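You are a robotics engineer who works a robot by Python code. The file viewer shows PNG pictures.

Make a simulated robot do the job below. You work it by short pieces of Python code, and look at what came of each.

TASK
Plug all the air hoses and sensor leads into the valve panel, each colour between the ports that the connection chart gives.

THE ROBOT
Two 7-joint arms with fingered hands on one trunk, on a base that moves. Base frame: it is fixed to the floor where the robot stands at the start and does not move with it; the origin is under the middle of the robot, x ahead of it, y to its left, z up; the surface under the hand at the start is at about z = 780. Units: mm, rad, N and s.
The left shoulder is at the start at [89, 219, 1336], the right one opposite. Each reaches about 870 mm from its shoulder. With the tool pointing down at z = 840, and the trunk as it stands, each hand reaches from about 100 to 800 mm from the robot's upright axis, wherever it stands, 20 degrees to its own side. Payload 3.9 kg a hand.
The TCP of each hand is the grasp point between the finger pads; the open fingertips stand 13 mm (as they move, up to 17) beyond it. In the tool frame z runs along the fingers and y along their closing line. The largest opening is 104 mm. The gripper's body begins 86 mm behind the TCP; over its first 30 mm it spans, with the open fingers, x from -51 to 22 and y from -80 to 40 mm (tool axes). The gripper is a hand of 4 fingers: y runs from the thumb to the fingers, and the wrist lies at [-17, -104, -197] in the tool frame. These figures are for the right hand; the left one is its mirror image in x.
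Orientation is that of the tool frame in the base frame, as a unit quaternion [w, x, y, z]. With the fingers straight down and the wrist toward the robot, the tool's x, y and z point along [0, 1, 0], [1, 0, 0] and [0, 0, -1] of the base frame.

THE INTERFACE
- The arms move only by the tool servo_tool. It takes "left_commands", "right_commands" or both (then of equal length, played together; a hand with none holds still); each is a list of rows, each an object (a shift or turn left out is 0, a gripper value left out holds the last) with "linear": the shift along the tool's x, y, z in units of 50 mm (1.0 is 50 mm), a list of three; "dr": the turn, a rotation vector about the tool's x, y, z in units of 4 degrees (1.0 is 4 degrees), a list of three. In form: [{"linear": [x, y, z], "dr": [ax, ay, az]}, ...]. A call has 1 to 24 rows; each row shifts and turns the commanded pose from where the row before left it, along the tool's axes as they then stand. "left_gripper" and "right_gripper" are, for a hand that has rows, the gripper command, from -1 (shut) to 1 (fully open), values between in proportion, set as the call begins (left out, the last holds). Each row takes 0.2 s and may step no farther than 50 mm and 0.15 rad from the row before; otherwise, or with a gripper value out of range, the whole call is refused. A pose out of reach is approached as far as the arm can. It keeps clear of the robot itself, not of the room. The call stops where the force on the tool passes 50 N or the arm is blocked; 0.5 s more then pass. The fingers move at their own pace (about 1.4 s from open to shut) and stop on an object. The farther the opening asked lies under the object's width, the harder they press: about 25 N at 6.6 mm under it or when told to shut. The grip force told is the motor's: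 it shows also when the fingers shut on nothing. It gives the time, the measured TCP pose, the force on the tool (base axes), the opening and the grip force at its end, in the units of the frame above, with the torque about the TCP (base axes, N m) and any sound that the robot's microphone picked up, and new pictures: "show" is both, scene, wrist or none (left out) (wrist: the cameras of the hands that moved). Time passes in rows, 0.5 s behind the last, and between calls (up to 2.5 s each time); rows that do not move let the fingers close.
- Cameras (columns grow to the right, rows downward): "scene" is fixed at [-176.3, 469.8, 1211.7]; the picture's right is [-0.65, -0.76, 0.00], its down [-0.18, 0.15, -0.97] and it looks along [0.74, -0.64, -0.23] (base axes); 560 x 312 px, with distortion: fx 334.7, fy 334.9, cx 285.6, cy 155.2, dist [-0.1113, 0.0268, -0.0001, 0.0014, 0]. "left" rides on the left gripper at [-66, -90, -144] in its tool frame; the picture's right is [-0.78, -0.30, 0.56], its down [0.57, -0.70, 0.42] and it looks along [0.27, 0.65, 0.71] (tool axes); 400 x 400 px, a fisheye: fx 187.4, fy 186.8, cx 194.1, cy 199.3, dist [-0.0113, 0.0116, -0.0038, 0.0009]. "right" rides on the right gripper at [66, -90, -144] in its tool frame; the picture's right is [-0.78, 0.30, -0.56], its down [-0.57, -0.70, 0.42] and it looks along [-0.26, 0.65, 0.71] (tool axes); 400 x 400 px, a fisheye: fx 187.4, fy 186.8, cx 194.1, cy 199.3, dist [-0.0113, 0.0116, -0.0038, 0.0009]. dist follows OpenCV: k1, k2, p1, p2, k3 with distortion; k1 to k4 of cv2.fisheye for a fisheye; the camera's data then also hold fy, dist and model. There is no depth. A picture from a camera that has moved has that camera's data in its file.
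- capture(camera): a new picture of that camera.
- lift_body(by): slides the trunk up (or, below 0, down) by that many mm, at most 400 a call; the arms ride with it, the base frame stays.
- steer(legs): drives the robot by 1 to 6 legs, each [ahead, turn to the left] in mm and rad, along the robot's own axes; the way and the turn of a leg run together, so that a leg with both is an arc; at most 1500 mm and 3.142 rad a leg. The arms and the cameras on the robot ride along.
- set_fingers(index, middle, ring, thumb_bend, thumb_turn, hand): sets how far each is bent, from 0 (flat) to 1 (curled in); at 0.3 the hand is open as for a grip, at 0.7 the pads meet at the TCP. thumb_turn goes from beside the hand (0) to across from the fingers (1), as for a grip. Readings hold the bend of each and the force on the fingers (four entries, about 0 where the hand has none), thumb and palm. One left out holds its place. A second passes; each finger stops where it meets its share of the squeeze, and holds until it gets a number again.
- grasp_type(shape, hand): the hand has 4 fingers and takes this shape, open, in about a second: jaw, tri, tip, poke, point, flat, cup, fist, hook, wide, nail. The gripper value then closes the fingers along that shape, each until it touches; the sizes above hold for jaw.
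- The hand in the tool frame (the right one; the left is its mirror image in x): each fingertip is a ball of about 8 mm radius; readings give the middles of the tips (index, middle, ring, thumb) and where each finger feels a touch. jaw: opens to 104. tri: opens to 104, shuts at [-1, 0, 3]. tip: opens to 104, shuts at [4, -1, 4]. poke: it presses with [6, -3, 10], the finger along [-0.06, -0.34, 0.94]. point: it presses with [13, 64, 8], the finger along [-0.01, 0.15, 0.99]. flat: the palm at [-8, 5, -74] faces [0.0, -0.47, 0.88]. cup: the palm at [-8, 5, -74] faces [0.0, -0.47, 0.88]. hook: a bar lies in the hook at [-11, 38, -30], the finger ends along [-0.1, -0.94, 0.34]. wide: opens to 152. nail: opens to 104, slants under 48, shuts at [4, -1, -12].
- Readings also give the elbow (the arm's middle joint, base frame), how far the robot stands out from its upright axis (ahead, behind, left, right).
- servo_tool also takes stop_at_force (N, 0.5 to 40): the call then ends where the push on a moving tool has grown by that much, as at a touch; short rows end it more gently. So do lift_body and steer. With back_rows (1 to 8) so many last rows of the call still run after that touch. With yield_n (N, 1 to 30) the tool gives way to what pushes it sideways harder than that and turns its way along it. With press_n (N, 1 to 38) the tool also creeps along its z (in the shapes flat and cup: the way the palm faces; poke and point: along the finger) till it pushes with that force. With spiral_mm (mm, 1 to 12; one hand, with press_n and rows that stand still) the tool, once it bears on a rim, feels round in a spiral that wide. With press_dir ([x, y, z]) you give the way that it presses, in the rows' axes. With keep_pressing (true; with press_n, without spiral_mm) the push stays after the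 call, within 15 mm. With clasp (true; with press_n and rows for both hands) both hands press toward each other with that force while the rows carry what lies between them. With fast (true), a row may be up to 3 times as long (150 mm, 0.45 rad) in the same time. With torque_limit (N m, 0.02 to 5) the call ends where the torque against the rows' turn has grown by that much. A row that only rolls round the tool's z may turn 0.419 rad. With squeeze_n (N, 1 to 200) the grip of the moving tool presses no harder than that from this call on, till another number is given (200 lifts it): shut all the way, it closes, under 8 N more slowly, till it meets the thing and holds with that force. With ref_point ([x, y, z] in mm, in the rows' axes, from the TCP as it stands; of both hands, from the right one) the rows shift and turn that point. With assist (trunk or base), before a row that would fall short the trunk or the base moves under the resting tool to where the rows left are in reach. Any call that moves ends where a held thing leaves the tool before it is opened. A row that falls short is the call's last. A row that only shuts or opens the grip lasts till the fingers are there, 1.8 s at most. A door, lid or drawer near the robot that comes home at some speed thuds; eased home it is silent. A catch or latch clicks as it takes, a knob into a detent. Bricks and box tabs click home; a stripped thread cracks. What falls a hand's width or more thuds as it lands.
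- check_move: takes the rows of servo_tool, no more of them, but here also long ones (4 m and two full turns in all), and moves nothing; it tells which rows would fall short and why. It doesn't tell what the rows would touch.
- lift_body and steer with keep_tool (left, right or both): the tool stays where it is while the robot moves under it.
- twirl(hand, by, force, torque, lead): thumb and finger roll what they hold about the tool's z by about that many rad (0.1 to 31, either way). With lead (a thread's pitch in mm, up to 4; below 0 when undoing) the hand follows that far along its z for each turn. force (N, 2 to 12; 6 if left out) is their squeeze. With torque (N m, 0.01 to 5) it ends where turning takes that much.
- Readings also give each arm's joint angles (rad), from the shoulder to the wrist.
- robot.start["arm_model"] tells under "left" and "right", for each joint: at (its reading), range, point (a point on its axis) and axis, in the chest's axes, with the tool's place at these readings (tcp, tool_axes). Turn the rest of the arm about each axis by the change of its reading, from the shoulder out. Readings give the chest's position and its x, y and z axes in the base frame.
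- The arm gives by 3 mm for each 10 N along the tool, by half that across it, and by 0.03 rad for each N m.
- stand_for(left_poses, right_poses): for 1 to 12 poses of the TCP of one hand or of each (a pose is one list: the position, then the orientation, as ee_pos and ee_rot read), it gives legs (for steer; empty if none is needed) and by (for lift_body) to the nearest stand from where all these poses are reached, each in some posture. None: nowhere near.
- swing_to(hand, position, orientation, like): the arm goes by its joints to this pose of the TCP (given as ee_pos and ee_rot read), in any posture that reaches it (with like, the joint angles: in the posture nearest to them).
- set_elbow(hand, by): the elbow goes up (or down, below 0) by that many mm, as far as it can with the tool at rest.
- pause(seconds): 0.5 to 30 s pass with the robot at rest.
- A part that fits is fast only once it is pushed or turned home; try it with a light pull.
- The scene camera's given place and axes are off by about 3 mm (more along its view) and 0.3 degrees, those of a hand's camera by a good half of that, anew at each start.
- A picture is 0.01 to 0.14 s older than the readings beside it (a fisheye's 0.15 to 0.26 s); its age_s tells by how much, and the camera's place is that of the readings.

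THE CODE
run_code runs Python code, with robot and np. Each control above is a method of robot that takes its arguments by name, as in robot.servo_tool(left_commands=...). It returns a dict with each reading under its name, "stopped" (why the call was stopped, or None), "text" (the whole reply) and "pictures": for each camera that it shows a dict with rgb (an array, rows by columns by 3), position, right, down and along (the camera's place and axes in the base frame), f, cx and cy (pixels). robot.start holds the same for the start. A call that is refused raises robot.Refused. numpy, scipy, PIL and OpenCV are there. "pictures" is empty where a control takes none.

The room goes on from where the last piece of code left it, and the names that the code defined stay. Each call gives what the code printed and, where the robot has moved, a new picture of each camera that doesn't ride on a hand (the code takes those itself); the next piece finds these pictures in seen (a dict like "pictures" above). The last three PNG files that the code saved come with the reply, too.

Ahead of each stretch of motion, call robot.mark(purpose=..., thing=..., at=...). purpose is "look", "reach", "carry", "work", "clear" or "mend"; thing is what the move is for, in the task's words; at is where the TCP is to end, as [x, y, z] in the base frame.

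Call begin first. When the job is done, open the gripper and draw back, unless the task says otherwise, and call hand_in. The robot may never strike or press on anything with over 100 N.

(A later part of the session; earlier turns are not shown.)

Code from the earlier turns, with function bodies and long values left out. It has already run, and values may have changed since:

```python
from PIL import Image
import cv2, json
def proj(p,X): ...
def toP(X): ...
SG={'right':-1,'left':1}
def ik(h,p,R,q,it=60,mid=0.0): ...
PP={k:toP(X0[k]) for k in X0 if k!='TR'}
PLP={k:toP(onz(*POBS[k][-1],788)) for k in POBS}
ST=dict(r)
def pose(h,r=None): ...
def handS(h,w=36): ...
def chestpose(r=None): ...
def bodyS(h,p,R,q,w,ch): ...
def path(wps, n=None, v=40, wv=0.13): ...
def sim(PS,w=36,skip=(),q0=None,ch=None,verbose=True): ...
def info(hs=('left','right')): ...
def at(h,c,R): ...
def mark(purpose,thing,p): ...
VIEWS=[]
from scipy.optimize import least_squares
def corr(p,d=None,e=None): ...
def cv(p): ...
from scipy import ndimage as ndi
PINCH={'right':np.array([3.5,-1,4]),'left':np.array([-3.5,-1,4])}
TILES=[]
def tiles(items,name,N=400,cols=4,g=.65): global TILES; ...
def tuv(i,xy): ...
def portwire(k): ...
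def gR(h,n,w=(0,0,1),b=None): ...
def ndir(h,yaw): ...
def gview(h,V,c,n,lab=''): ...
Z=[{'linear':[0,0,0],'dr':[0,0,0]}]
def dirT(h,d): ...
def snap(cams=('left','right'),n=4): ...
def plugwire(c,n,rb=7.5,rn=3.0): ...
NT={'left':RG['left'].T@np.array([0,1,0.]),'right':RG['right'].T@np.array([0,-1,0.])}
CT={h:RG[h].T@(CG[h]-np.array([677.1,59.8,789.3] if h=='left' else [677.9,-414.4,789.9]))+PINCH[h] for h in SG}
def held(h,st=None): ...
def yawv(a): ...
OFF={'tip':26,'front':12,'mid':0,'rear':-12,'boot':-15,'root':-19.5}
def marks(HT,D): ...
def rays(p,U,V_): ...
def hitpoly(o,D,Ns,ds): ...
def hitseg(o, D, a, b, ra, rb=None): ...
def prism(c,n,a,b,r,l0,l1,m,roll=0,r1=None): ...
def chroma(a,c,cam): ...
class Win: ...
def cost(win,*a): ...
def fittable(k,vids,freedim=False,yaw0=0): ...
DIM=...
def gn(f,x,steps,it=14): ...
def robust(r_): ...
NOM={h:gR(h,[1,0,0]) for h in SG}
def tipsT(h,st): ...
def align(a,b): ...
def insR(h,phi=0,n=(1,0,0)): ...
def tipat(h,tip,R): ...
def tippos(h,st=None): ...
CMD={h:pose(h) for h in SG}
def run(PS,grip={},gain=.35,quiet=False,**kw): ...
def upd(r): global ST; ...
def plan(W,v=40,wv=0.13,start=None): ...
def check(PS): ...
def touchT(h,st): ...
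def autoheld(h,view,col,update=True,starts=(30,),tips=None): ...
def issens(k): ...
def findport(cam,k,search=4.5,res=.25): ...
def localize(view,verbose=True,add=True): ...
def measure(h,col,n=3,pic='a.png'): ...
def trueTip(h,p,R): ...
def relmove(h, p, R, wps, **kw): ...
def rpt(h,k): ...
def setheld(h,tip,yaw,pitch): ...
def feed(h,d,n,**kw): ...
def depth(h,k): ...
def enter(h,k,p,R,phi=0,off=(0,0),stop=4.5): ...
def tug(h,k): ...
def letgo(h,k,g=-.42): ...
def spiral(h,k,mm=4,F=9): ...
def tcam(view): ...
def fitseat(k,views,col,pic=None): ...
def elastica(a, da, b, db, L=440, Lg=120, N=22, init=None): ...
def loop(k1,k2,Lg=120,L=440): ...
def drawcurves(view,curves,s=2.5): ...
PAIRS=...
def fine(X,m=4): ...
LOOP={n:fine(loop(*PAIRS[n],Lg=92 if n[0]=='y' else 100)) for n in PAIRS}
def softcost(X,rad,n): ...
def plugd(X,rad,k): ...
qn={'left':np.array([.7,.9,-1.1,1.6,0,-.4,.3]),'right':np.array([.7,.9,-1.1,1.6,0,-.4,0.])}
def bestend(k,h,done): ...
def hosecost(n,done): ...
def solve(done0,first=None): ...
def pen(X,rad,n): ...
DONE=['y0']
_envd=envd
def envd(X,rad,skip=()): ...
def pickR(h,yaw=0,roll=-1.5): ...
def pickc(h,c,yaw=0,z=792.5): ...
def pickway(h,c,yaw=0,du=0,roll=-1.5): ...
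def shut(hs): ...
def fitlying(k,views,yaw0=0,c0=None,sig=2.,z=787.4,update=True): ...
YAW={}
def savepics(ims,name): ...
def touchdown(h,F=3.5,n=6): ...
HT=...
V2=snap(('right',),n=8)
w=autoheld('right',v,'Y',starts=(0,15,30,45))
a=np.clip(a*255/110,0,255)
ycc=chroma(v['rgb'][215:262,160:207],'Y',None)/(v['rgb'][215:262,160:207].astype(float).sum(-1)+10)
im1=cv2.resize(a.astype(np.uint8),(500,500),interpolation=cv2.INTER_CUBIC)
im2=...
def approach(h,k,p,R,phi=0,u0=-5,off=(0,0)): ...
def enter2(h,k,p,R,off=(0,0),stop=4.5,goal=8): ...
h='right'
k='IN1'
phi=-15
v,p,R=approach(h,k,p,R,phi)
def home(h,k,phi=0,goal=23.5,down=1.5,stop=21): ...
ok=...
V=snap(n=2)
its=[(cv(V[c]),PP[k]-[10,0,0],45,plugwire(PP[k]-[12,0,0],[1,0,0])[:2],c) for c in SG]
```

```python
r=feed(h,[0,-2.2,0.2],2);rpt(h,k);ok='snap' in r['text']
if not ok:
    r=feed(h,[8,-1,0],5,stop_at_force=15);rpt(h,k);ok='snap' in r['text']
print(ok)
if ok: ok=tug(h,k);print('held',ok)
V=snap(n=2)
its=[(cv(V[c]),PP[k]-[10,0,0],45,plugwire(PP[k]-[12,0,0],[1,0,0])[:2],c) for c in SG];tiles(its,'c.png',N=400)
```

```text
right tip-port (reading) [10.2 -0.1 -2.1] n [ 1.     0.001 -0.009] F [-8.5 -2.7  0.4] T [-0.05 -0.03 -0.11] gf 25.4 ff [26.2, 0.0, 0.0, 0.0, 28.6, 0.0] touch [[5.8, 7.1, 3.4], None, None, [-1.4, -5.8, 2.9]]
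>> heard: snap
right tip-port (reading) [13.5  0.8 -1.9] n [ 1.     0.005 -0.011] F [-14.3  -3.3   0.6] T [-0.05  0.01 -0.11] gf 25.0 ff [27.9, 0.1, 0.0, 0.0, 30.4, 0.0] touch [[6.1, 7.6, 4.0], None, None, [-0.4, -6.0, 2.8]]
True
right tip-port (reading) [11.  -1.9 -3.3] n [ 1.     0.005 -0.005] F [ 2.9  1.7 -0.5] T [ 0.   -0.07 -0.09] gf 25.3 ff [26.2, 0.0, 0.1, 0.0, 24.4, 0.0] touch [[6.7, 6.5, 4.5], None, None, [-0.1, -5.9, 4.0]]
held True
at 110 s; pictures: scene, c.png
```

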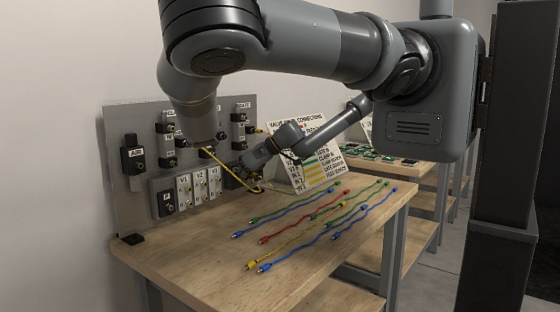

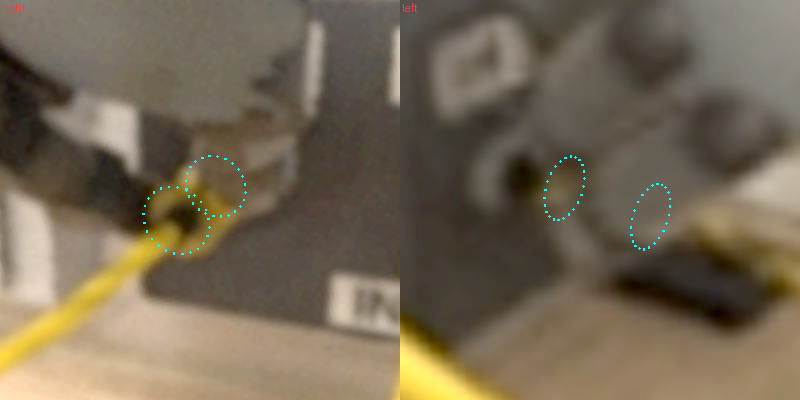

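```python
T,lab=HT;v0=lab[1][1];cam=tcam(v0);cl,nl=held('left',v0['st'])
print('left nose predicted in tile',T[1][1](cl+26*nl)+T[1][3],'boot',T[1][1](cl-15.5*nl)+T[1][3],'(seen 698,197 / 455,180)')
mark('clear','yellow sensor lead at IN 1',CMD[h][0]+[-60,0,70])
letgo(h,k)
pc,Rc=CMD['right']
W={'right':[(pc+[-16,5,22],Rc),(pc+[-60,12,60],Rc),at('right',[540,-290,1000],gR('right',yawv(-15))),at('right',[490,-400,1010],gR('right',yawv(-35)))],
   'left':[tipat('left',PP['CS']+[-30,6,6],insR('left')),tipat('left',PP['CS']+[-7,0,0],insR('left'))]}
PS=plan(W,v=30);q=sim(PS,28);t=check(PS)
```

```text
left nose predicted in tile [[688.48160734 199.90426668]] boot [[438.15962946 178.97903043]] (seen 698,197 / 455,180)
open 31.2
right n 12 ikerr 144 margin (np.float64(0.0), 8, 4) q [ 0.33  1.52 -1.11  2.51 -0.39 -1.21  0.81] [('IN1', (9.2, 0, 0)), ('~y0', (15.3, 0, 50)), ('IN2', (22.6, 0, 10)), ('inblk', (30.0, 0, 0))]
left n 12 ikerr 0 margin (np.float64(0.33), 0, 4) q [ 1.08  1.38 -1.43  2.01  0.18 -0.15  0.41] [('CS', (24.3, 11, 0)), ('Csens', (36.5, 11, 0)), ('Ccyl', (41.9, 11, 10)), ('CI', (42.3, 11, 33))]
arm-arm (142, 3)
check: right hand would fall short: row 10, 11, 12 (row 10: the arm would meet the robot's body; short by 21.0 mm and 0.052 rad; the last pose is in reach with the trunk moved by 50.0 mm; with assist the robot looks for a place from which the rows are in reach)
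at 112 s; pictures: scene
```

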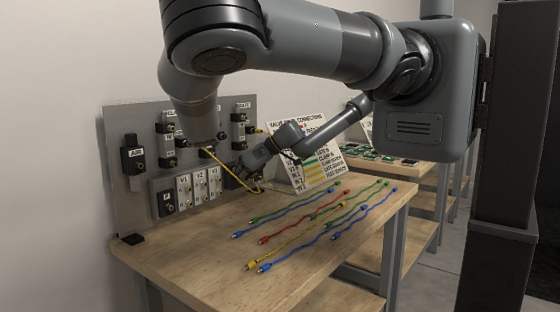

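```python
W['right']=[(pc+[-16,5,22],Rc),(pc+[-55,10,60],Rc),at('right',[605,-290,1010],gR('right',yawv(-5)))]
PS=plan(W,v=25);q=sim(PS,28);t=check(PS)
h='left';k='CS';phi=0
if 'short' not in t:
    mark('carry','second yellow sensor lead to CLAMP SENSOR',PS['left'][-1][0])
    r=run(PS);info()
    v,p,R,w=measure(h,'Y');t,n=trueTip(h,p,R);print('tip',(t-PP[k]).round(1),n.round(3))
    V=snap(('right',),n=3);localize(V['right']);cl,nl=p+R@CT[h],R@NT[h]
    tiles([(tcam(V['right']),PP[k]-[15,0,0],35,plugwire(cl,nl)[2:4]+portwire(k),'')],'b.png',N=400)
```

```text
right n 8 ikerr 0 margin (np.float64(0.23), 7, 4) q [ 0.88  1.3  -1.33  2.28 -0.1  -0.6   0.59] [('IN1', (7.7, 0, 0)), ('~y0', (13.6, 0, 50)), ('IN2', (21.1, 0, 10)), ('inblk', (28.4, 0, 0))]
left n 8 ikerr 0 margin (np.float64(0.33), 0, 4) q [ 1.08  1.38 -1.43  2.01  0.18 -0.15  0.42] [('CS', (24.3, 7, 0)), ('Csens', (36.5, 7, 0)), ('Ccyl', (41.9, 7, 10)), ('CI', (42.3, 7, 33))]
arm-arm (130, 4)
check: every row is in reach
right end err [ 2.2  1.3 -0.8] [-0.02  0.33  0.02]
left end err [-2.5 -0.7  1. ] [ 0.01 -0.22 -0.34]
left pinch [ 677.4  -74.4 1030.3] F [0.5 0.6 0. ] w 10.9 gf 11.6 tips [-7.5, 11.9, 3.1] [1.2, -12.2, 3.0] ff [10.1, 0.0, 0.0, 0.0, 10.1, 0.0] q [ 1.07  1.38 -1.42  2.01  0.18 -0.15  0.4 ]
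right pinch [ 607.1 -288.7 1009.2] F [-0.2  1.2 -0.5] w 28.6 gf 0.1 tips [9.3, 22.0, 4.7] [-0.2, -24.7, 2.7] ff [0.0, 0.0, 0.1, 0.1, 0.0, 0.0] q [ 0.88  1.29 -1.34  2.27 -0.08 -0.6   0.58]
left v66 c [-0.4 -0.4 -2.2] yaw -6.2 pitch 1.7 roll 40 tip [25.4 -3.1 -1.4] sd [0.7 0.6 0.6] cost 100 | tips [[-0.9, -13.4, 0.3], [1.1, 12.1, 2.0]] touch [[0.4, -8.3, 0.2], [-0.0, 6.6, 1.6]]
loc v66 [ 0.05  0.17  1.31  0.05  0.   -0.05] {'AIR': [-0.0, -1.7], 'CI': [-0.3, -1.6], 'CO': [-0.1, -1.3], 'FO': [-0.4, -1.1], 'P': [-0.3, -1.6], 'V1A': [-0.2, -1.6], 'V1B': [-0.2, -1.4], 'V2A': [-0.0, -1.1], 'V2B': [-0.2, -1.2], 'V3A': [-0.1, -1.0], 'V3B': [-0.3, -1.2]} rms 0.2
tip [-10.4  -2.4   2.7] [ 0.997 -0.078  0.02 ]
loc v67 [ 0.68 -0.14  0.45 -0.19 -0.13 -0.08] {'FO': [1.2, -0.6], 'GI': [-0.4, -0.8], 'GO': [0.7, -1.1], 'V2A': [1.8, -0.7], 'V2B': [1.9, -1.4], 'V3A': [1.6, -0.8], 'V3B': [1.7, -1.5]} rms 0.3
at 114 s; pictures: scene, a.png, b.png
```

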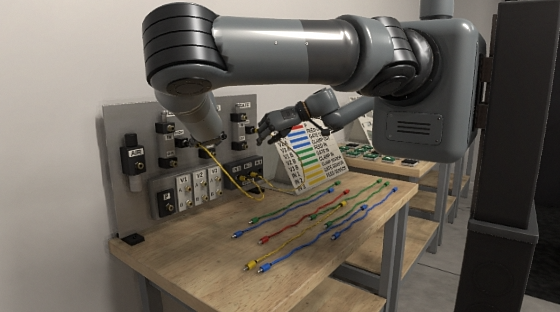

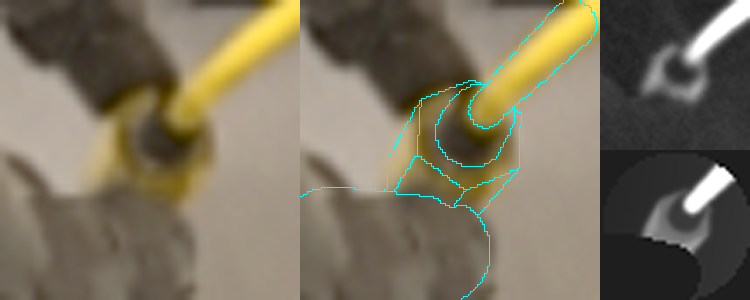

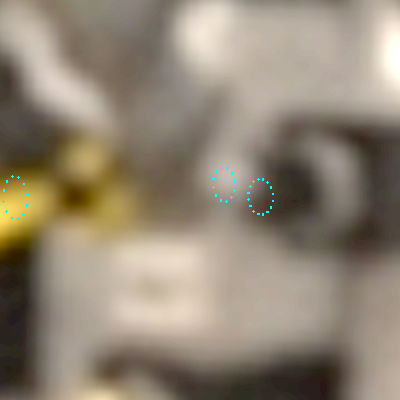

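```python
CF={h:1.5 for h in SG}
def autoheld(h,view,col,update=True,starts=(30,5),extra=(),syaw=.045):
    cam=corr(view);st=view['st'];p,R=view['tool'];Q=NOM[h]
    cq=dict(cam);cq['position']=Q@((cam['position']-p)@R-PINCH[h])
    for k in ['right','down','along']: cq[k]=Q@(cam[k]@R)
    T=(tipsT(h,st)-PINCH[h])@Q.T;mid=T.mean(0);pl=T[0]-T[1];pl/=np.linalg.norm(pl)
    tc=touchT(h,st);tcq=None
    if tc is not None:
        tcq=(tc-PINCH[h])@Q.T;mid=(mid+2*tcq.mean(0))/3
    c0=Q@(CT[h]-PINCH[h]);n0=Q@NT[h];dm=DIM['Y' if col=='Y' else 'A']
    w=Win(cq,mid+[-4,0,-3],col,half=19)
    back=Q@np.array([0,-.25,-1.]);back/=np.linalg.norm(back);th=T[1]
    w.occ=hitseg(w.o,w.D,th-2*back,th+25*back,7.5)
    mk=w.down(np.isfinite(hitseg(w.o,w.D,th-3*back,th+25*back,8.8,10)));w.w*=np.clip(1-2*mk,0,1)
    def g(x): n=np.array([1,x[3],x[4]]);return x[:3],n/np.linalg.norm(n)
    def f(x):
        c,n=g(x);r_,reg=w.model(c,n,x[5],x[6:8],dm);d=c-mid;ex=[]
        for cam2,(p2,R2),name,uv,s in extra: ex+=list((proj(cam2,p2+R2@(Q.T@(c+OFF[name]*n)+PINCH[h]))[0]-uv)/s)
        return np.r_[robust(r_)*.7,np.sqrt(reg/.06)*.7,d@pl/.5,n[1]/syaw,(c[0]-CF[h])/1.5,(d[2]+3)/2,n[2]/.15,x[6]/.5,(x[7]+.2)/.5,ex]
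    best=None
    for ro in starts:
        s=gn(f,np.r_[CF[h],c0[1:],0,n0[2]/n0[0],np.radians(ro),0,-.2],[.5,.3,.3,.02,.02,.08,.04,.04])
        if best is None or s[1]<best[1]: best=s
    x,e,C=best;f(x);c,n=g(x)
    print(h,'v%d'%view['id'],'c',c.round(1),'yaw %.1f pitch %.1f roll %.0f'%(np.degrees(np.arctan(x[3])),np.degrees(np.arctan(x[4])),np.degrees(x[5])),'tip',(c+26*n).round(1),'cost %.0f'%e,'| touch',None if tcq is None else tcq.round(1).tolist())
    if update: CT[h]=Q.T@c+PINCH[h];NT[h]=Q.T@n
    return w
ex=[(TILES[0][0],(p,R),'boot',tuv(0,(75,192)),1.5)]
w=autoheld(h,v,'Y',extra=ex);savepics([w.pic(300)],'a.png')
t,n=trueTip(h,p,R);print('tip',(t-PP[k]).round(1),n.round(3))
def home(h,k,phi=0,goal=23.5,down=1.3,stop=27,out=2.2):
    F=toP(ST[h+'_force']);w_=np.array([0,SG[h]*np.sin(np.radians(phi)),np.cos(np.radians(phi))]);l_=np.cross(w_,[1,0,0])
    lat=l_*np.clip(F@l_*.5,-1.2,1.2)-w_*np.clip(down-F@w_*.3,.3,2.2)
    d=goal-depth(h,k)+min(F[0],0)*.5;pc,Rc=CMD[h];n=int(np.ceil(d/2.5));dep=depth(h,k)
    poses=[(pc+[d*(i+1)/n,0,0]+lat*min(1,(i+1)/2)+l_*SG[h]*out*np.clip((dep+d*(i+1)/n-10)/(goal-10),0,1),Rc) for i in range(n)]
    r=run({h:poses},gain=0,quiet=True,stop_at_force=stop);rpt(h,k);OUT[h]=l_*SG[h]*out
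    return 'snap' in r['text'] or 'click' in r['text']
OUT={}
def tug(h,k):
    F=toP(ST[h+'_force']);d=min(-F[0]*.6+3,17)
    r=feed(h,np.array([-d,0,0])-OUT.get(h,0)*.8,3);rpt(h,k);F=toP(ST[h+'_force'])
    if F[0]<1.5 and depth(h,k)>8:
        r=feed(h,[-(3.5-F[0])*.55,0,0],1);rpt(h,k);F=toP(ST[h+'_force'])
    return F[0]>1.2
mark('work','plug the yellow lead into CLAMP SENSOR',tipat(h,PP[k]+[14,0,0],insR(h,phi))[0])
ok=enter2(h,k,p,R);print(ok)
if ok: ok=home(h,k,phi);print('snap',ok)
if ok: ok=tug(h,k);print('held',ok)
```

```text
left v66 c [ 2.1 -0.7 -2.3] yaw -2.9 pitch 3.7 roll 39 tip [28.  -2.  -0.6] cost 49 | touch [[0.4, -8.3, 0.2], [-0.0, 6.6, 1.6]]
tip [-7.8 -1.1  3.4] [ 0.998 -0.021  0.054]
>> stopped in row 9 (left hand): the force on the tool changed by as much as was asked; the commanded pose now lies on the row's line, as far along as the tool got
left tip-port (reading) [ 5.5  0.9 -0.8] n [ 0.998 -0.019  0.055] F [-0.4  0.7  0.3] T [0.04 0.   0.03] gf 22.4 ff [19.1, 0.0, 0.1, 0.0, 20.4, 0.0] touch [[-6.3, 7.0, 2.6], None, None, [-0.3, -6.3, 3.1]]
True
>> heard: snap
left tip-port (reading) [13.7 -0.5 -0.8] n [ 0.998 -0.025  0.05 ] F [-15.3   2.4   2.2] T [-0.02  0.14  0.06] gf 25.1 ff [24.4, 0.0, 0.1, 0.0, 26.0, 0.0] touch [[-6.3, 6.4, 2.7], None, None, [-1.1, -6.8, 1.3]]
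snap True
left tip-port (reading) [10.4  0.5 -0.7] n [ 0.998 -0.011  0.054] F [2.4 1.8 0.7] T [0.   0.02 0.1 ] gf 24.7 ff [20.5, 0.0, 0.0, 0.1, 22.8, 0.0] touch [[-6.1, 6.6, 3.0], None, None, [1.4, -6.6, 2.4]]
held True
at 119 s; pictures: scene, a.png
```

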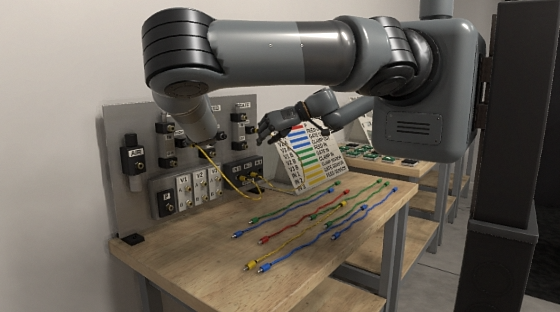

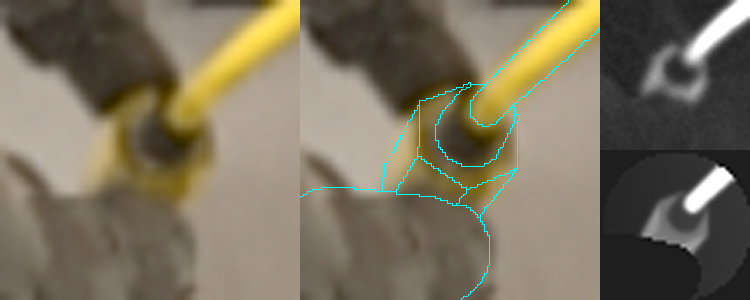

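```python
mark('clear','yellow sensor lead at CLAMP SENSOR',CMD[h][0]+[-60,0,70])
letgo(h,k);DONE.append('yC')
pc,Rc=CMD['left']
W={'left':[(pc+[-16,3,22],Rc),(pc+[-60,12,45],Rc),at('left',[545,-60,1020],gR('left',yawv(15))),at('left',[505,-100,930],gR('left',yawv(40)))],
   'right':[at('right',[600,-330,1050],gR('right',yawv(-15))),at('right',[590,-450,1050],gR('right',yawv(-35))),at('right',[545,-590,970],gR('right',yawv(-65)))]}
PS=plan(W,v=35);q=sim(PS,28);t=check(PS)
PS=plan(W,v=35);ch=chestpose();q=sim(PS,28,ch=(ch[0]+[0,0,70],ch[1]))
```

```text
open 30.1
left n 11 ikerr 0 margin (np.float64(0.02), 7, 4) q [ 0.53  1.02 -1.41  2.34 -0.5  -1.37  0.78] [('CS', (7.9, 0, 0)), ('~yC', (14.2, 0, 10)), ('Csens', (28.5, 0, 0)), ('Ccyl', (33.9, 0, 10))]
right n 11 ikerr 0 margin (np.float64(0.02), 6, 4) q [ 0.58  1.74 -1.34  2.4  -0.21 -1.23  1.23] [('~y0', (37.0, 3, 0)), ('GS', (68.5, 3, 0)), ('GI', (98.4, 1, 0)), ('FS', (107.6, 0, 0))]
arm-arm (153, 0)
check: every row is in reach
left n 11 ikerr 0 margin (np.float64(0.19), 6, 4) q [ 0.14  0.82 -1.16  2.11 -0.73 -1.13  0.66] [('CS', (7.9, 0, 0)), ('~yC', (14.2, 0, 10)), ('Csens', (28.5, 0, 0)), ('Ccyl', (33.9, 0, 10))]
right n 11 ikerr 0 margin (np.float64(0.16), 5, 4) q [ 0.37  1.53 -1.25  2.22 -0.37 -1.23  1.25] [('~y0', (37.0, 3, 0)), ('GS', (68.5, 3, 0)), ('GI', (98.4, 1, 0)), ('FS', (107.6, 0, 0))]
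arm-arm (153, 0)
at 121 s; pictures: scene
```

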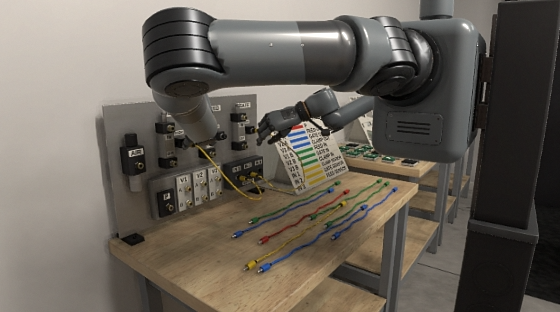

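```python
r=run(plan({'left':[(pc+[-14,2,18],Rc),(pc+[-40,6,28],Rc)]},v=20))
def lift(by,**kw):
    c0=chestpose()[0];r=upd(robot.lift_body(by=by,**kw))
    for x in SG:
        if kw.get('keep_tool') in (x,'both'): CMD[x]=pose(x)
        else: CMD[x]=((CMD[x][0]+[0,0,by]+pose(x)[0])/2,CMD[x][1])
    print('chest',chestpose()[0].round())
lift(60)
W={'left':[at('left',[560,-70,1020],gR('left',yawv(15))),at('left',[510,-110,930],gR('left',yawv(35)))],
   'right':[at('right',[590,-450,1060],gR('right',yawv(-30))),at('right',[545,-590,960],gR('right',yawv(-60)))]}
PS=plan(W,v=40);q=sim(PS,28);t=check(PS)
if 'short' not in t:
    mark('reach','first green hose, both plugs',PS['left'][-1][0])
    r=run(PS,grip={'left':-.5,'right':-.5});info()
    V=snap(('left','right','scene'),n=3);localize(V['left']);VG=V
    cur=[(LOOP[n][::4],(0,255,255)) for n in DONE]
    drawcurves(V['left'],cur).save('a.png');drawcurves(V['scene'],cur,5).crop((750,500,1650,1250)).save('b.png')
    savepics([fitlying('G1L',[V['left'],VIEWS[21]]),fitlying('G1R',[V['right'],VIEWS[4]])],'c.png')
```

```text
left end err [ 0.3  1.4 -0.7] [-0.01  0.02 -0.11]
chest [  54. -233. 1290.]
left n 10 ikerr 0 margin (np.float64(0.2), 5, 4) q [ 0.34  0.95 -1.32  2.17 -0.66 -1.14  0.76] [('~yC', (55.0, 5, 0)), ('CI', (67.1, 0, 10)), ('CS', (69.5, 1, 0)), ('Ccyl', (77.5, 0, 10))]
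right n 10 ikerr 0 margin (np.float64(0.12), 4, 4) q [ 0.39  1.6  -1.3   2.23 -0.44 -1.13  1.29] [('~y0', (50.2, 2, 0)), ('GS', (71.5, 2, 0)), ('GI', (94.7, 1, 0)), ('Gcyl', (108.3, 0, 0))]
arm-arm (159, 0)
check: every row is in reach
left end err [0.8 1.5 0.9] [ 0.06 -0.03  0.01]
right end err [ 2.  -1.6  0.6] [-0.    0.15  0.4 ]
left pinch [ 510.8 -108.5  930.9] F [0.6 0.1 0.2] w 25.9 gf 0.0 tips [-8.5, 19.3, 3.9] [0.3, -22.3, 2.6] ff [0.0, 0.0, 0.1, 0.1, 0.0, 0.0] q [ 0.33  0.95 -1.31  2.16 -0.66 -1.13  0.74]
right pinch [ 547.  -591.6  960.6] F [ 0.1 -0.3 -0.9] w 25.2 gf 0.0 tips [8.9, 20.4, 4.3] [-0.4, -21.9, 3.0] ff [0.0, 0.0, 0.0, 0.0, 0.1, 0.1] q [ 0.41  1.61 -1.32  2.22 -0.44 -1.12  1.29]
loc v68 [-0.02 -0.47  0.57 -0.07 -0.1  -0.09] {'GO': [1.0, -1.3], 'V1A': [0.9, -0.9], 'V1B': [1.1, -0.8], 'V2B': [0.6, -1.1], 'V3A': [1.1, -1.3], 'V3B': [1.0, -0.9]} rms 0.2
G1L [ 572.6 -193.6  787.1] moved [-0.8  1.5 -0.3] yaw 3.0 cost 167
G1R [ 542.7 -669.   787.3] moved [-0.9 -0.4 -0.1] yaw -4.4 cost 49
at 126 s; pictures: scene, a.png, b.png, c.png
```

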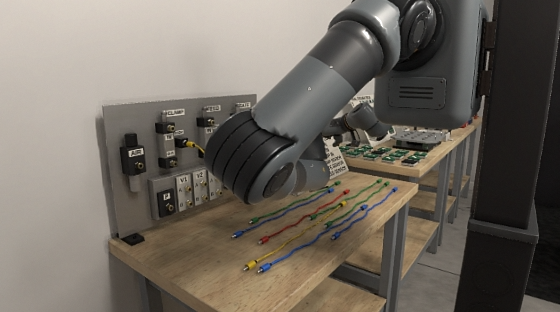

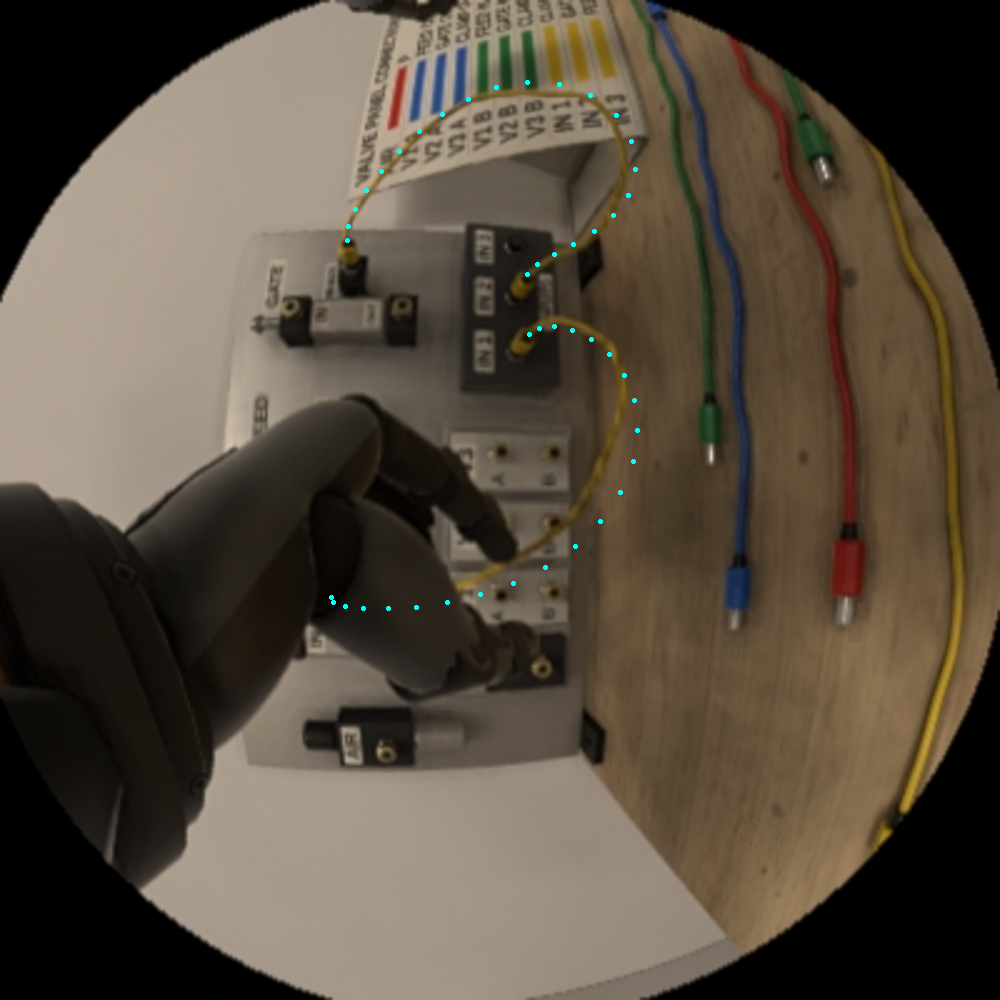

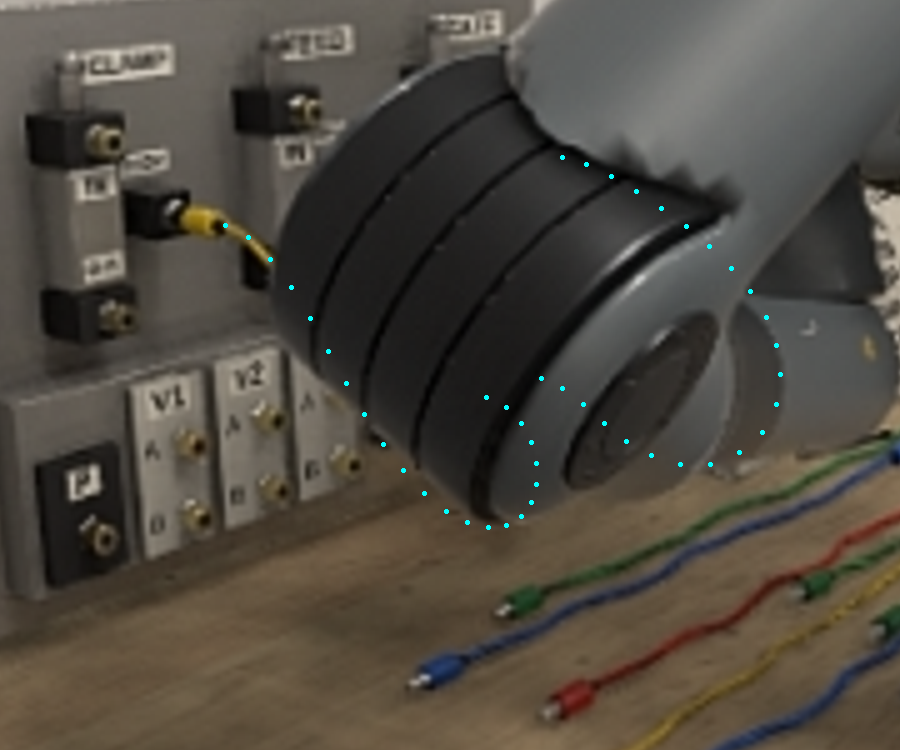

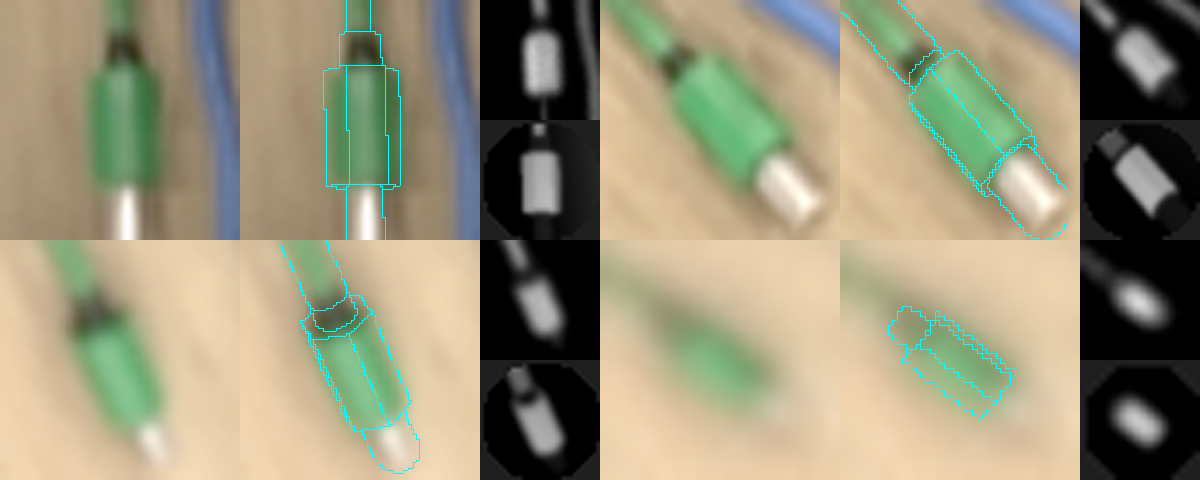

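```python
def colmask(rgb,c):
    a=ndi.gaussian_filter(rgb.astype(float),(.5,.5,0));R_,G_,B_=a[...,0],a[...,1],a[...,2];s=a.sum(-1)+15
    return {'y':((G_-B_)/s>.17)&(G_>.68*R_)&(G_<R_*1.05),'g':(G_-R_)/s>.04,'b':(B_-R_)/s>.04,'r':(R_-G_)/s>.22}[c]
def refloop(n,views,base=None,sig=25):
    X0_=fine(loop(*PAIRS[n],Lg=92 if n[0]=='y' else 100)) if base is None else base
    t=np.linspace(0,1,len(X0_));Bs=np.array([np.sin(np.pi*t)*np.sin(np.pi*t*j) for j in (1,2,3)]).T
    data=[]
    for v in views:
        cam=tcam(v);m=colmask(v['rgb'],n[0]);data.append((cam,ndi.distance_transform_edt(~m),v))
    def f(x,cap):
        X=X0_+Bs@x.reshape(3,3);res=[x/np.repeat([sig,sig*.6,sig*.4],3)]
        for cam,dt,v in data:
            uv=proj(cam,X[2:-2:2]);d=ndi.map_coordinates(dt,[uv[:,1],uv[:,0]],order=1,mode='nearest')
            if v['cam']!='scene': d=np.where(np.hypot(uv[:,0]-194,uv[:,1]-199)>205,cap,d)
            res.append(np.sqrt(np.log1p((d/cap)**2))*1.2)
        ln=np.linalg.norm(np.diff(X,axis=0),axis=1).sum();res.append([(ln-440)/6])
        return np.concatenate(res)
    best=None;rg=np.random.default_rng(0)
    for i in range(10):
        x=rg.normal(size=9)*np.repeat([15,8,4],3)*(i>0)
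        for cap in (6,2.5): s=least_squares(f,x,args=(cap,),diff_step=None,x_scale=10,max_nfev=40);x=s.x
        if best is None or s.cost<best.cost: best=s
    LOOP[n]=X0_+Bs@best.x.reshape(3,3);print(n,best.x.round(),LOOP[n][::11].round().astype(int).tolist())
refloop('yC',[VG['left'],VIEWS[67]]);refloop('y0',[VG['left'],VIEWS[45],VIEWS[50]])
def handonly(h,p,R,w=20):
    s=handS(h,w);return s[:,:3]@R.T+p,s[:,3]
def search(k,h,done,phis=range(-75,61,15),top=4):
    out=[];ch=chestpose()
    dirs=[np.array([-np.cos(e)*np.cos(a),np.cos(e)*np.sin(a),np.sin(e)]) for e in np.radians([0,20,40,60]) for a in np.radians([-60,-40,-20,0,20,40,60])]
    for phi in phis:
        R=gR(h,[1,0,0],[0,SG[h]*np.sin(np.radians(phi)),np.cos(np.radians(phi))]);p,_=at(h,PP[k]-[14,0,0],R)
        q,e,mg,_=ik(h,ch[1].T@(p-ch[0]),ch[1].T@R,qn[h],mid=.03)
        X,rad,nh=bodyS(h,p,R,q,28,ch);D=_envd(X,rad,(k,));dm=min(v.min() for v in D.values())
        if dm<2: continue
        c0=sum(softcost(X,rad,m) for m in done);X=np.vstack([X[:nh],PP[k]+[-5,0,0],PP[k]+[8,0,0]]);rad=np.r_[rad[:nh],8,4]
        best=[]
        for d in dirs:
            c=0;hard=99;mx=-99
            for s in range(0,181,15):
                Y=X+[-24,0,0]+d*s;hard=min(hard,min(v.min() for v in _envd(Y,rad,(k,)).values()))
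                sc=sum(softcost(Y,rad,m) for m in done);c+=sc/3
            best.append((round(c+max(0,8-hard)*3+.5*(1+d[0]),1),d.round(2).tolist(),round(hard)))
        best.sort();out.append((round(best[0][0]+2*c0+abs(phi)/30+max(0,8-dm)*.7,1),phi,'static %.1f hard %.0f ik %.0f m %.2f'%(c0,dm,e,mg),best[:2]))
    out.sort(key=lambda x:x[0])
    for o in out[:top]: print(k,h,o)
    return out
for k,h in [('V2B','left'),('GI','right'),('V1B','left'),('V3B','right'),('V3B','left'),('CI','left')]: search(k,h,DONE,top=2)
drawcurves(VG['left'],[(LOOP[n][::4],(0,255,255)) for n in DONE],1.5).save('a.png')
```

```text
yC [-37. -29.  -3. -13. -12. -24. -10.   0. -14.] [[682, -74, 1027], [622, -84, 990], [572, -107, 930], [549, -135, 893], [548, -164, 874], [558, -200, 857], [582, -239, 848], [627, -270, 861], [682, -282, 874]]
y0 [  0.  -9. -11.   6.  22.  20.   1.  -3.   0.] [[682, -339, 874], [634, -336, 858], [588, -339, 839], [541, -362, 845], [524, -392, 879], [544, -407, 917], [582, -400, 960], [629, -378, 1004], [682, -365, 1027]]
V2B left (np.float64(1.0), 15, 'static 0.0 hard 8 ik 0 m 0.96', [(np.float64(0.5), [-0.5, 0.87, 0.0], 27), (np.float64(1.7), [-0.77, 0.64, 0.0], 27)])
V2B left (np.float64(1.1), 30, 'static 0.0 hard 11 ik 0 m 0.87', [(np.float64(0.1), [-0.77, 0.64, 0.0], 27), (np.float64(0.2), [-0.5, 0.87, 0.0], 27)])
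GI right (np.float64(0.0), 0, 'static 0.0 hard 17 ik 0 m 0.51', [(np.float64(0.0), [-1.0, 0.0, 0.0], 26), (np.float64(0.0), [-0.94, -0.34, 0.0], 26)])
GI right (np.float64(0.5), -15, 'static 0.0 hard 17 ik 0 m 0.47', [(np.float64(0.0), [-1.0, 0.0, 0.0], 26), (np.float64(0.0), [-0.94, -0.34, 0.0], 26)])
V1B left (np.float64(0.0), 0, 'static 0.0 hard 9 ik 0 m 1.17', [(np.float64(0.0), [-1.0, 0.0, 0.0], 27), (np.float64(0.0), [-0.94, 0.34, 0.0], 27)])
V1B left (np.float64(0.5), 15, 'static 0.0 hard 8 ik 0 m 1.06', [(np.float64(0.0), [-1.0, 0.0, 0.0], 27), (np.float64(0.0), [-0.94, 0.0, 0.34], 27)])
V3B right (np.float64(0.0), 0, 'static 0.0 hard 10 ik 0 m 0.79', [(np.float64(0.0), [-0.94, 0.0, 0.34], 27), (np.float64(0.1), [-0.88, -0.32, 0.34], 27)])
V3B right (np.float64(0.5), 15, 'static 0.0 hard 8 ik 0 m 0.68', [(np.float64(0.0), [-0.94, 0.0, 0.34], 27), (np.float64(0.1), [-0.88, -0.32, 0.34], 27)])
V3B left (np.float64(1.0), -30, 'static 0.0 hard 16 ik 0 m 0.94', [(np.float64(0.0), [-0.94, 0.0, 0.34], 27), (np.float64(0.1), [-0.88, -0.32, 0.34], 27)])
V3B left (np.float64(1.7), -45, 'static 0.0 hard 15 ik 0 m 0.84', [(np.float64(0.2), [-0.77, 0.0, 0.64], 23), (np.float64(0.2), [-0.72, -0.26, 0.64], 23)])
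CI left (np.float64(0.0), 0, 'static 0.0 hard 17 ik 0 m 0.63', [(np.float64(0.0), [-1.0, 0.0, 0.0], 26), (np.float64(0.0), [-0.94, -0.34, 0.0], 26)])
CI left (np.float64(0.5), -15, 'static 0.0 hard 17 ik 0 m 0.50', [(np.float64(0.0), [-1.0, 0.0, 0.0], 26), (np.float64(0.0), [-0.94, -0.34, 0.0], 26)])
at 126 s; pictures: a.png
```

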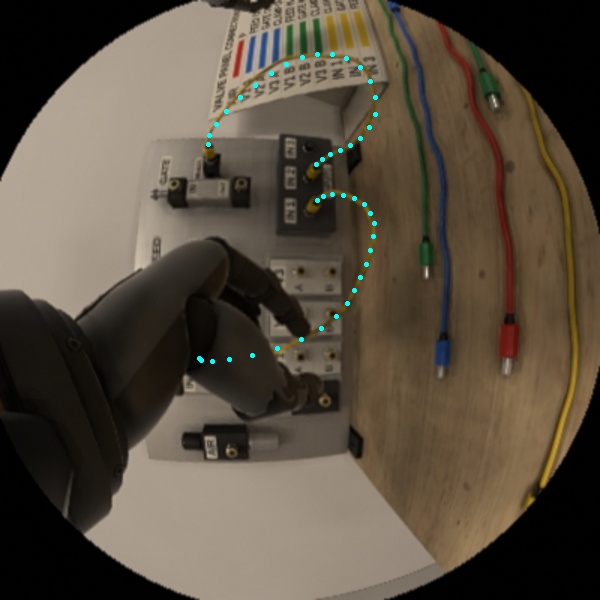

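```python
YAW['G1L']=2.5;YAW['G1R']=-3
Rl=pickR('left',YAW['G1L']);Rr_=pickR('right',YAW['G1R'])
cl=pickc('left',PLP['G1L'],YAW['G1L'],812)+[3,24,0]
W={'left':[at('left',[485,-150,850],gR('left',yawv(70))),at('left',cl+[-45,3,4],Rl),at('left',cl,Rl)],
   'right':pickway('right',PLP['G1R'],YAW['G1R'])}
PS=plan(W,v=30);q=sim(PS,26,skip=('table',));t=check(PS)
if 'short' not in t:
    mark('reach','first green hose, both plugs',PS['left'][-1][0])
    r=run(PS,grip={'left':-.58});info()
    V=snap(n=2);localize(V['left'])
    Image.fromarray(np.hstack([cv2.resize(V[x]['rgb'],(700,700),interpolation=cv2.INTER_CUBIC) for x in ['left','right']])).save('a.png')
    tiles([gview(x,V,PLP['G1'+x[0].upper()],ndir(x,YAW['G1'+x[0].upper()])) for x in ['left','right']],'b.png',N=450)
```

```text
left n 10 ikerr 0 margin (np.float64(0.27), 7, 6) q [ 0.49 -0.06 -1.13  0.92 -0.6  -1.65  1.1 ] [('~yC', (-12.3, 7, 7)), ('chest', (1.0, 7, 58)), ('~y0', (27.1, 9, 53)), ('IN1', (79.0, 9, 9))]
right n 10 ikerr 0 margin (np.float64(0.32), 0, 4) q [ 0.39  1.07 -1.35  1.59 -0.21 -1.4   1.45] [('chart', (30.9, 9, 6)), ('~y0', (78.2, 7, 53)), ('chest', (186.7, 0, 52)), ('GS', (200.6, 0, 9))]
arm-arm (85, 7)
check: every row is in reach
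left end err [ 0.3  0.1 -1.2] [ 0.18  0.22 -0.09]
right end err [0.2 0.2 0. ] [-0.14  0.32 -0.04]
left pinch [ 575.7 -171.9  810.8] F [-0.2  0.7  0.1] w 20.7 gf 0.0 tips [-8.0, 18.0, 3.9] [0.4, -18.2, 3.7] ff [0.0, 0.0, 0.0, 0.0, 0.0, 0.1] q [ 0.53 -0.04 -1.2   0.95 -0.52 -1.68  1.12]
right pinch [ 543.  -666.3  797. ] F [-0.4  0.2 -0.4] w 25.2 gf 0.0 tips [8.9, 20.4, 4.3] [-0.4, -21.9, 3.0] ff [0.0, 0.0, 0.0, 0.1, 0.1, 0.0] q [ 0.39  1.07 -1.34  1.59 -0.21 -1.4   1.44]
loc v71 [-0.22 -0.09  1.11  0.13 -0.06 -0.02] {'FI': [0.6, -1.8], 'FO': [0.4, -1.6], 'V3A': [-0.1, -1.4], 'V3B': [-0.1, -1.3]} rms 0.2
at 128 s; pictures: scene, a.png, b.png
```

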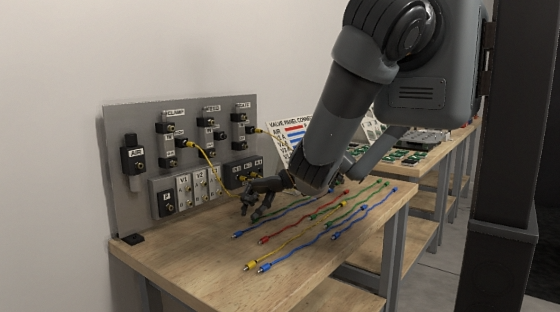

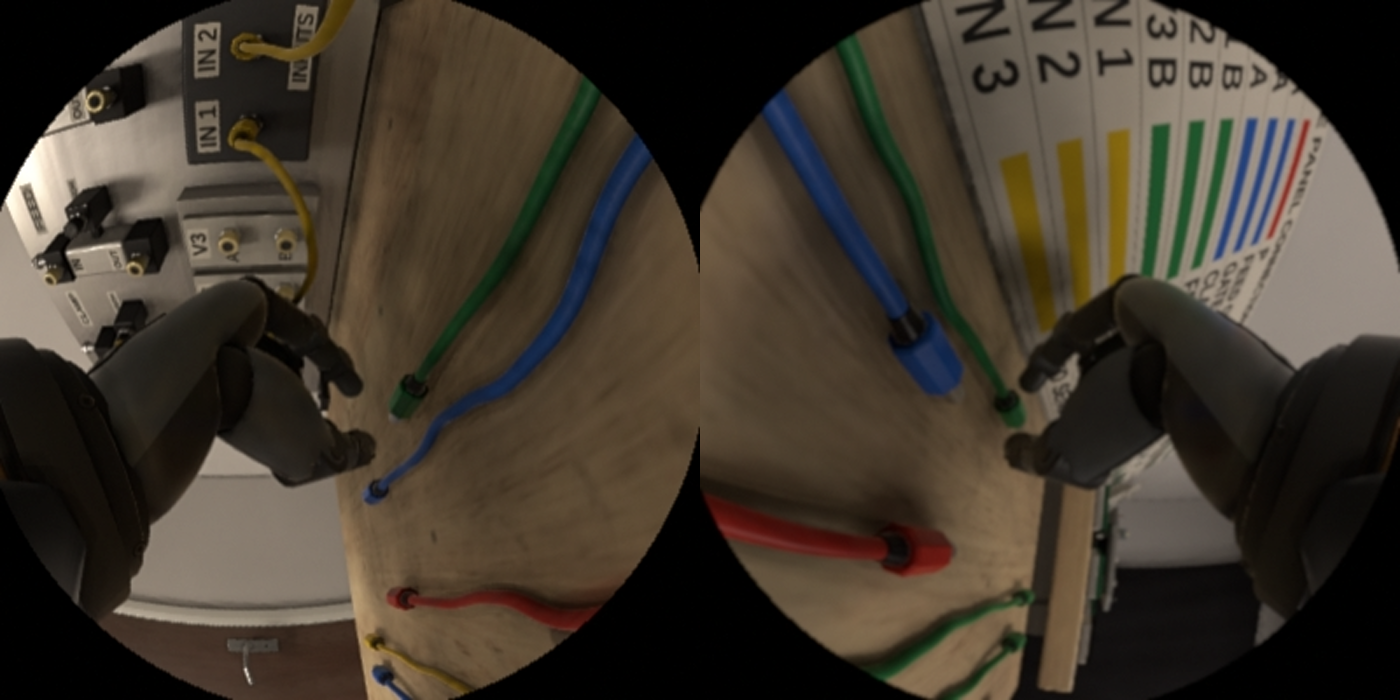

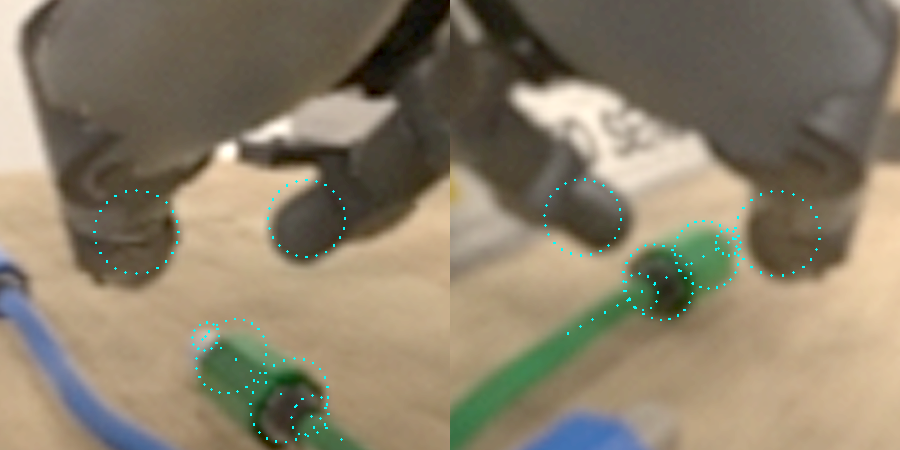

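```python
def hoseu(view,col,s,u0,u1,z=783):
    us=np.arange(u0,u1,.5);X=np.c_[us,np.full_like(us,s),np.full_like(us,z)];uv=proj(tcam(view),X);m=ndi.map_coordinates(colmask(view['rgb'],col).astype(float),[uv[:,1],uv[:,0]],order=1)
    return round(float((us*m).sum()/max(m.sum(),1e-6)),1)
print([(s,hoseu(V['left'],'b',s,525,565),hoseu(VG['left'],'b',s,525,565)) for s in range(-150,-231,-10)])
```

```text
[(-150, 545.5, 546.3), (-160, 544.8, 544.8), (-170, 543.8, 544.2), (-180, 543.3, 543.5), (-190, 544.3, 544.8), (-200, 545.8, 546.3), (-210, 547.5, 547.0), (-220, 546.8, 545.4), (-230, 544.7, 543.6)]
at 128 s; pictures: none, as the robot has not moved
```

```python
p,R=V['left']['true']
PS=relmove('left',p,R,[at('left',pickc('left',PLP['G1L'],YAW['G1L'],803)+[1.3,4,0],Rl),at('left',pickc('left',PLP['G1L'],YAW['G1L'],793.5)+[1.3,0,0],Rl)],v=14)
n_=len(PS['left']);PS['right']=path([CMD['right'],(CMD['right'][0]+[0,0,-3.5],CMD['right'][1])],n=n_)
r=run(PS,grip={'right':-.56});info()
def touchdown(h,F=1.8,n=4):
    r=upd(robot.servo_tool(**{h+'_commands':Z*n},press_n=F,press_dir=dirT(h,[0,0,-1])))
    p,R=pose(h);CMD[h]=(p-toP(ST[h+'_force'])*.35,R);info([h])
touchdown('left');touchdown('right')
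shut(['left','right'])
V=snap(n=2)
tiles([gview(x,V,PLP['G1'+x[0].upper()],ndir(x,YAW['G1'+x[0].upper()]))[:3]+([],x) for x in ['left','right']],'b.png',N=400)
```

```text
left end err [-0.   0.1 -0.2] [ 0.16 -0.09 -0.28]
right end err [ 0.9 -0.5  1. ] [-0.09  0.2  -0.02]
left pinch [ 573.8 -196.   792.9] F [0.1 0.5 0. ] w 20.7 gf 0.0 tips [-8.0, 18.0, 3.9] [0.4, -18.2, 3.7] ff [0.1, 0.1, 0.0, 0.0, 0.1, 0.0] q [ 0.62 -0.11 -1.35  0.78 -0.34 -1.66  1.25]
right pinch [ 543.7 -666.9  794.5] F [-1.  -0.1  0.4] w 23.2 gf 0.1 tips [8.3, 17.5, 4.3] [0.1, -20.3, 3.2] ff [0.0, 0.0, 0.0, 0.0, 0.0, 0.0] q [ 0.39  1.06 -1.34  1.58 -0.21 -1.4   1.44]
left pinch [ 574.3 -195.5  790. ] F [1.5 0.5 0.2] w 20.7 gf 0.1 tips [-8.0, 18.0, 3.9] [0.4, -18.2, 3.7] ff [0.0, 0.0, 0.0, 0.0, 0.1, 0.1] q [ 0.62 -0.12 -1.35  0.77 -0.34 -1.65  1.25]
right pinch [ 542.3 -667.1  792.8] F [0.  0.2 0. ] w 23.3 gf 0.1 tips [8.3, 17.5, 4.3] [0.1, -20.3, 3.2] ff [0.0, 0.1, 0.1, 0.0, 0.1, 0.1] q [ 0.39  1.06 -1.35  1.57 -0.22 -1.4   1.44]
>> stopped in row 2 (right hand): the held thing left the tool; the commanded pose is now the measured one
left pinch [ 574.  -196.1  790.4] F [-0.8 -0.  -0.2] w 2.7 gf 11.1 tips [-6.3, 6.7, 3.9] [5.6, -8.9, 2.0] ff [10.2, 0.0, 0.0, 0.1, 10.8, 0.0] q [ 0.62 -0.12 -1.35  0.77 -0.34 -1.65  1.25]
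right pinch [ 542.4 -666.9  792.8] F [0.2 0.2 0.2] w 0.0 gf 12.0 tips [6.7, 6.1, 4.6] [-1.6, -6.4, 3.1] ff [0.0, 0.1, 0.1, 0.0, 0.0, 0.0] q [ 0.39  1.06 -1.35  1.57 -0.22 -1.4   1.44]
left touch [[-5.3, 3.8, 4.5], None, None, [1.2, -5.9, 4.6]]
right touch [[6.7, 6.5, 4.5], None, None, [-0.1, -5.9, 4.0]]
at 134 s; pictures: scene, b.png
```

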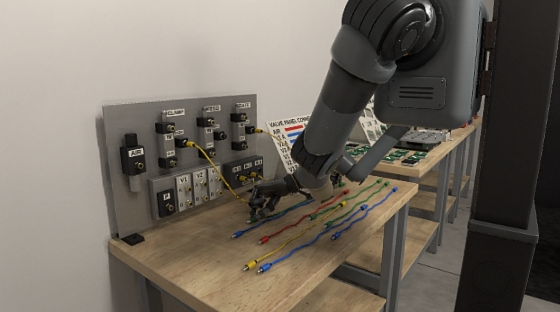

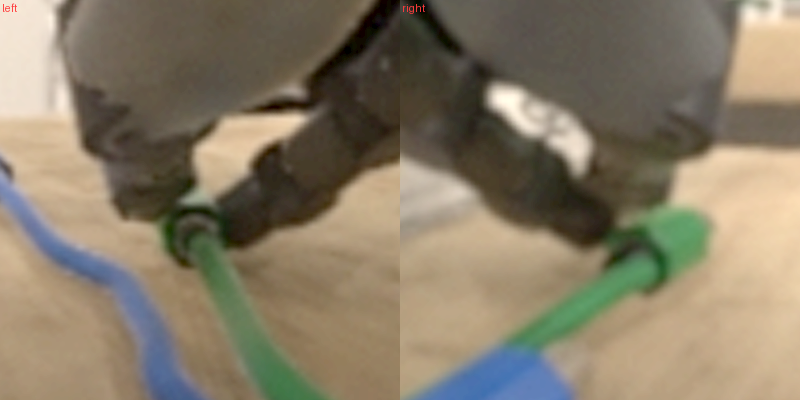

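```python
mark('mend','pinch the green plugs anew',CMD['right'][0]+[0,0,10])
r=run({'right':[(CMD['right'][0]+[0,0,6],CMD['right'][1]),(CMD['right'][0]+[0,0,12],CMD['right'][1])]})
r=upd(robot.set_fingers(hand='right',index=.60,thumb_bend=.60,thumb_turn=.92));info(['right']);print(ST['right_bend'],ST['right_shape'],ST['right_fingertips'])
r=upd(robot.set_fingers(hand='left',index=.60,thumb_bend=.60,thumb_turn=.92));info(['left']);print(ST['left_bend'],ST['left_fingertips'])
V=snap(n=2)
tiles([gview(x,V,PLP['G1'+x[0].upper()],ndir(x,YAW['G1'+x[0].upper()])) for x in ['left','right']],'b.png',N=450)
```

```text
right end err [ 0.2  1.4 -0.1] [ 0.05 -0.09  0.04]
right pinch [ 542.5 -665.7  805.2] F [ 0.5 -0.8 -0.2] w 0.0 gf 0.0 tips [5.8, -10.9, -6.3] [-3.8, -4.0, -2.3] ff [0.0, 0.0, 0.1, 0.0, 0.1, 0.1] q [ 0.38  1.09 -1.33  1.62 -0.21 -1.41  1.43]
[0.77, 0.98, 1.0, 0.63, 1.0] fingers [[5.8, -10.9, -6.3], [-11.3, -0.8, -53.5], [-30.6, -6.4, -62.9], [-3.8, -4.0, -2.3]]
left pinch [ 574.5 -195.2  795.5] F [ 0.8  3.9 14.5] w 26.5 gf 3.9 tips [-9.5, 19.9, 3.4] [-7.1, -21.6, 4.4] ff [0.0, 0.0, 0.0, 0.0, 9.0, 0.0] q [ 0.63 -0.11 -1.35  0.78 -0.34 -1.66  1.23]
[0.61, 1.0, 1.0, 0.62, 0.97] [[-9.5, 19.9, 3.4], [11.6, -1.6, -57.1], [29.5, -4.2, -64.5], [-7.1, -21.6, 4.4]]
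at 137 s; pictures: scene, b.png
```

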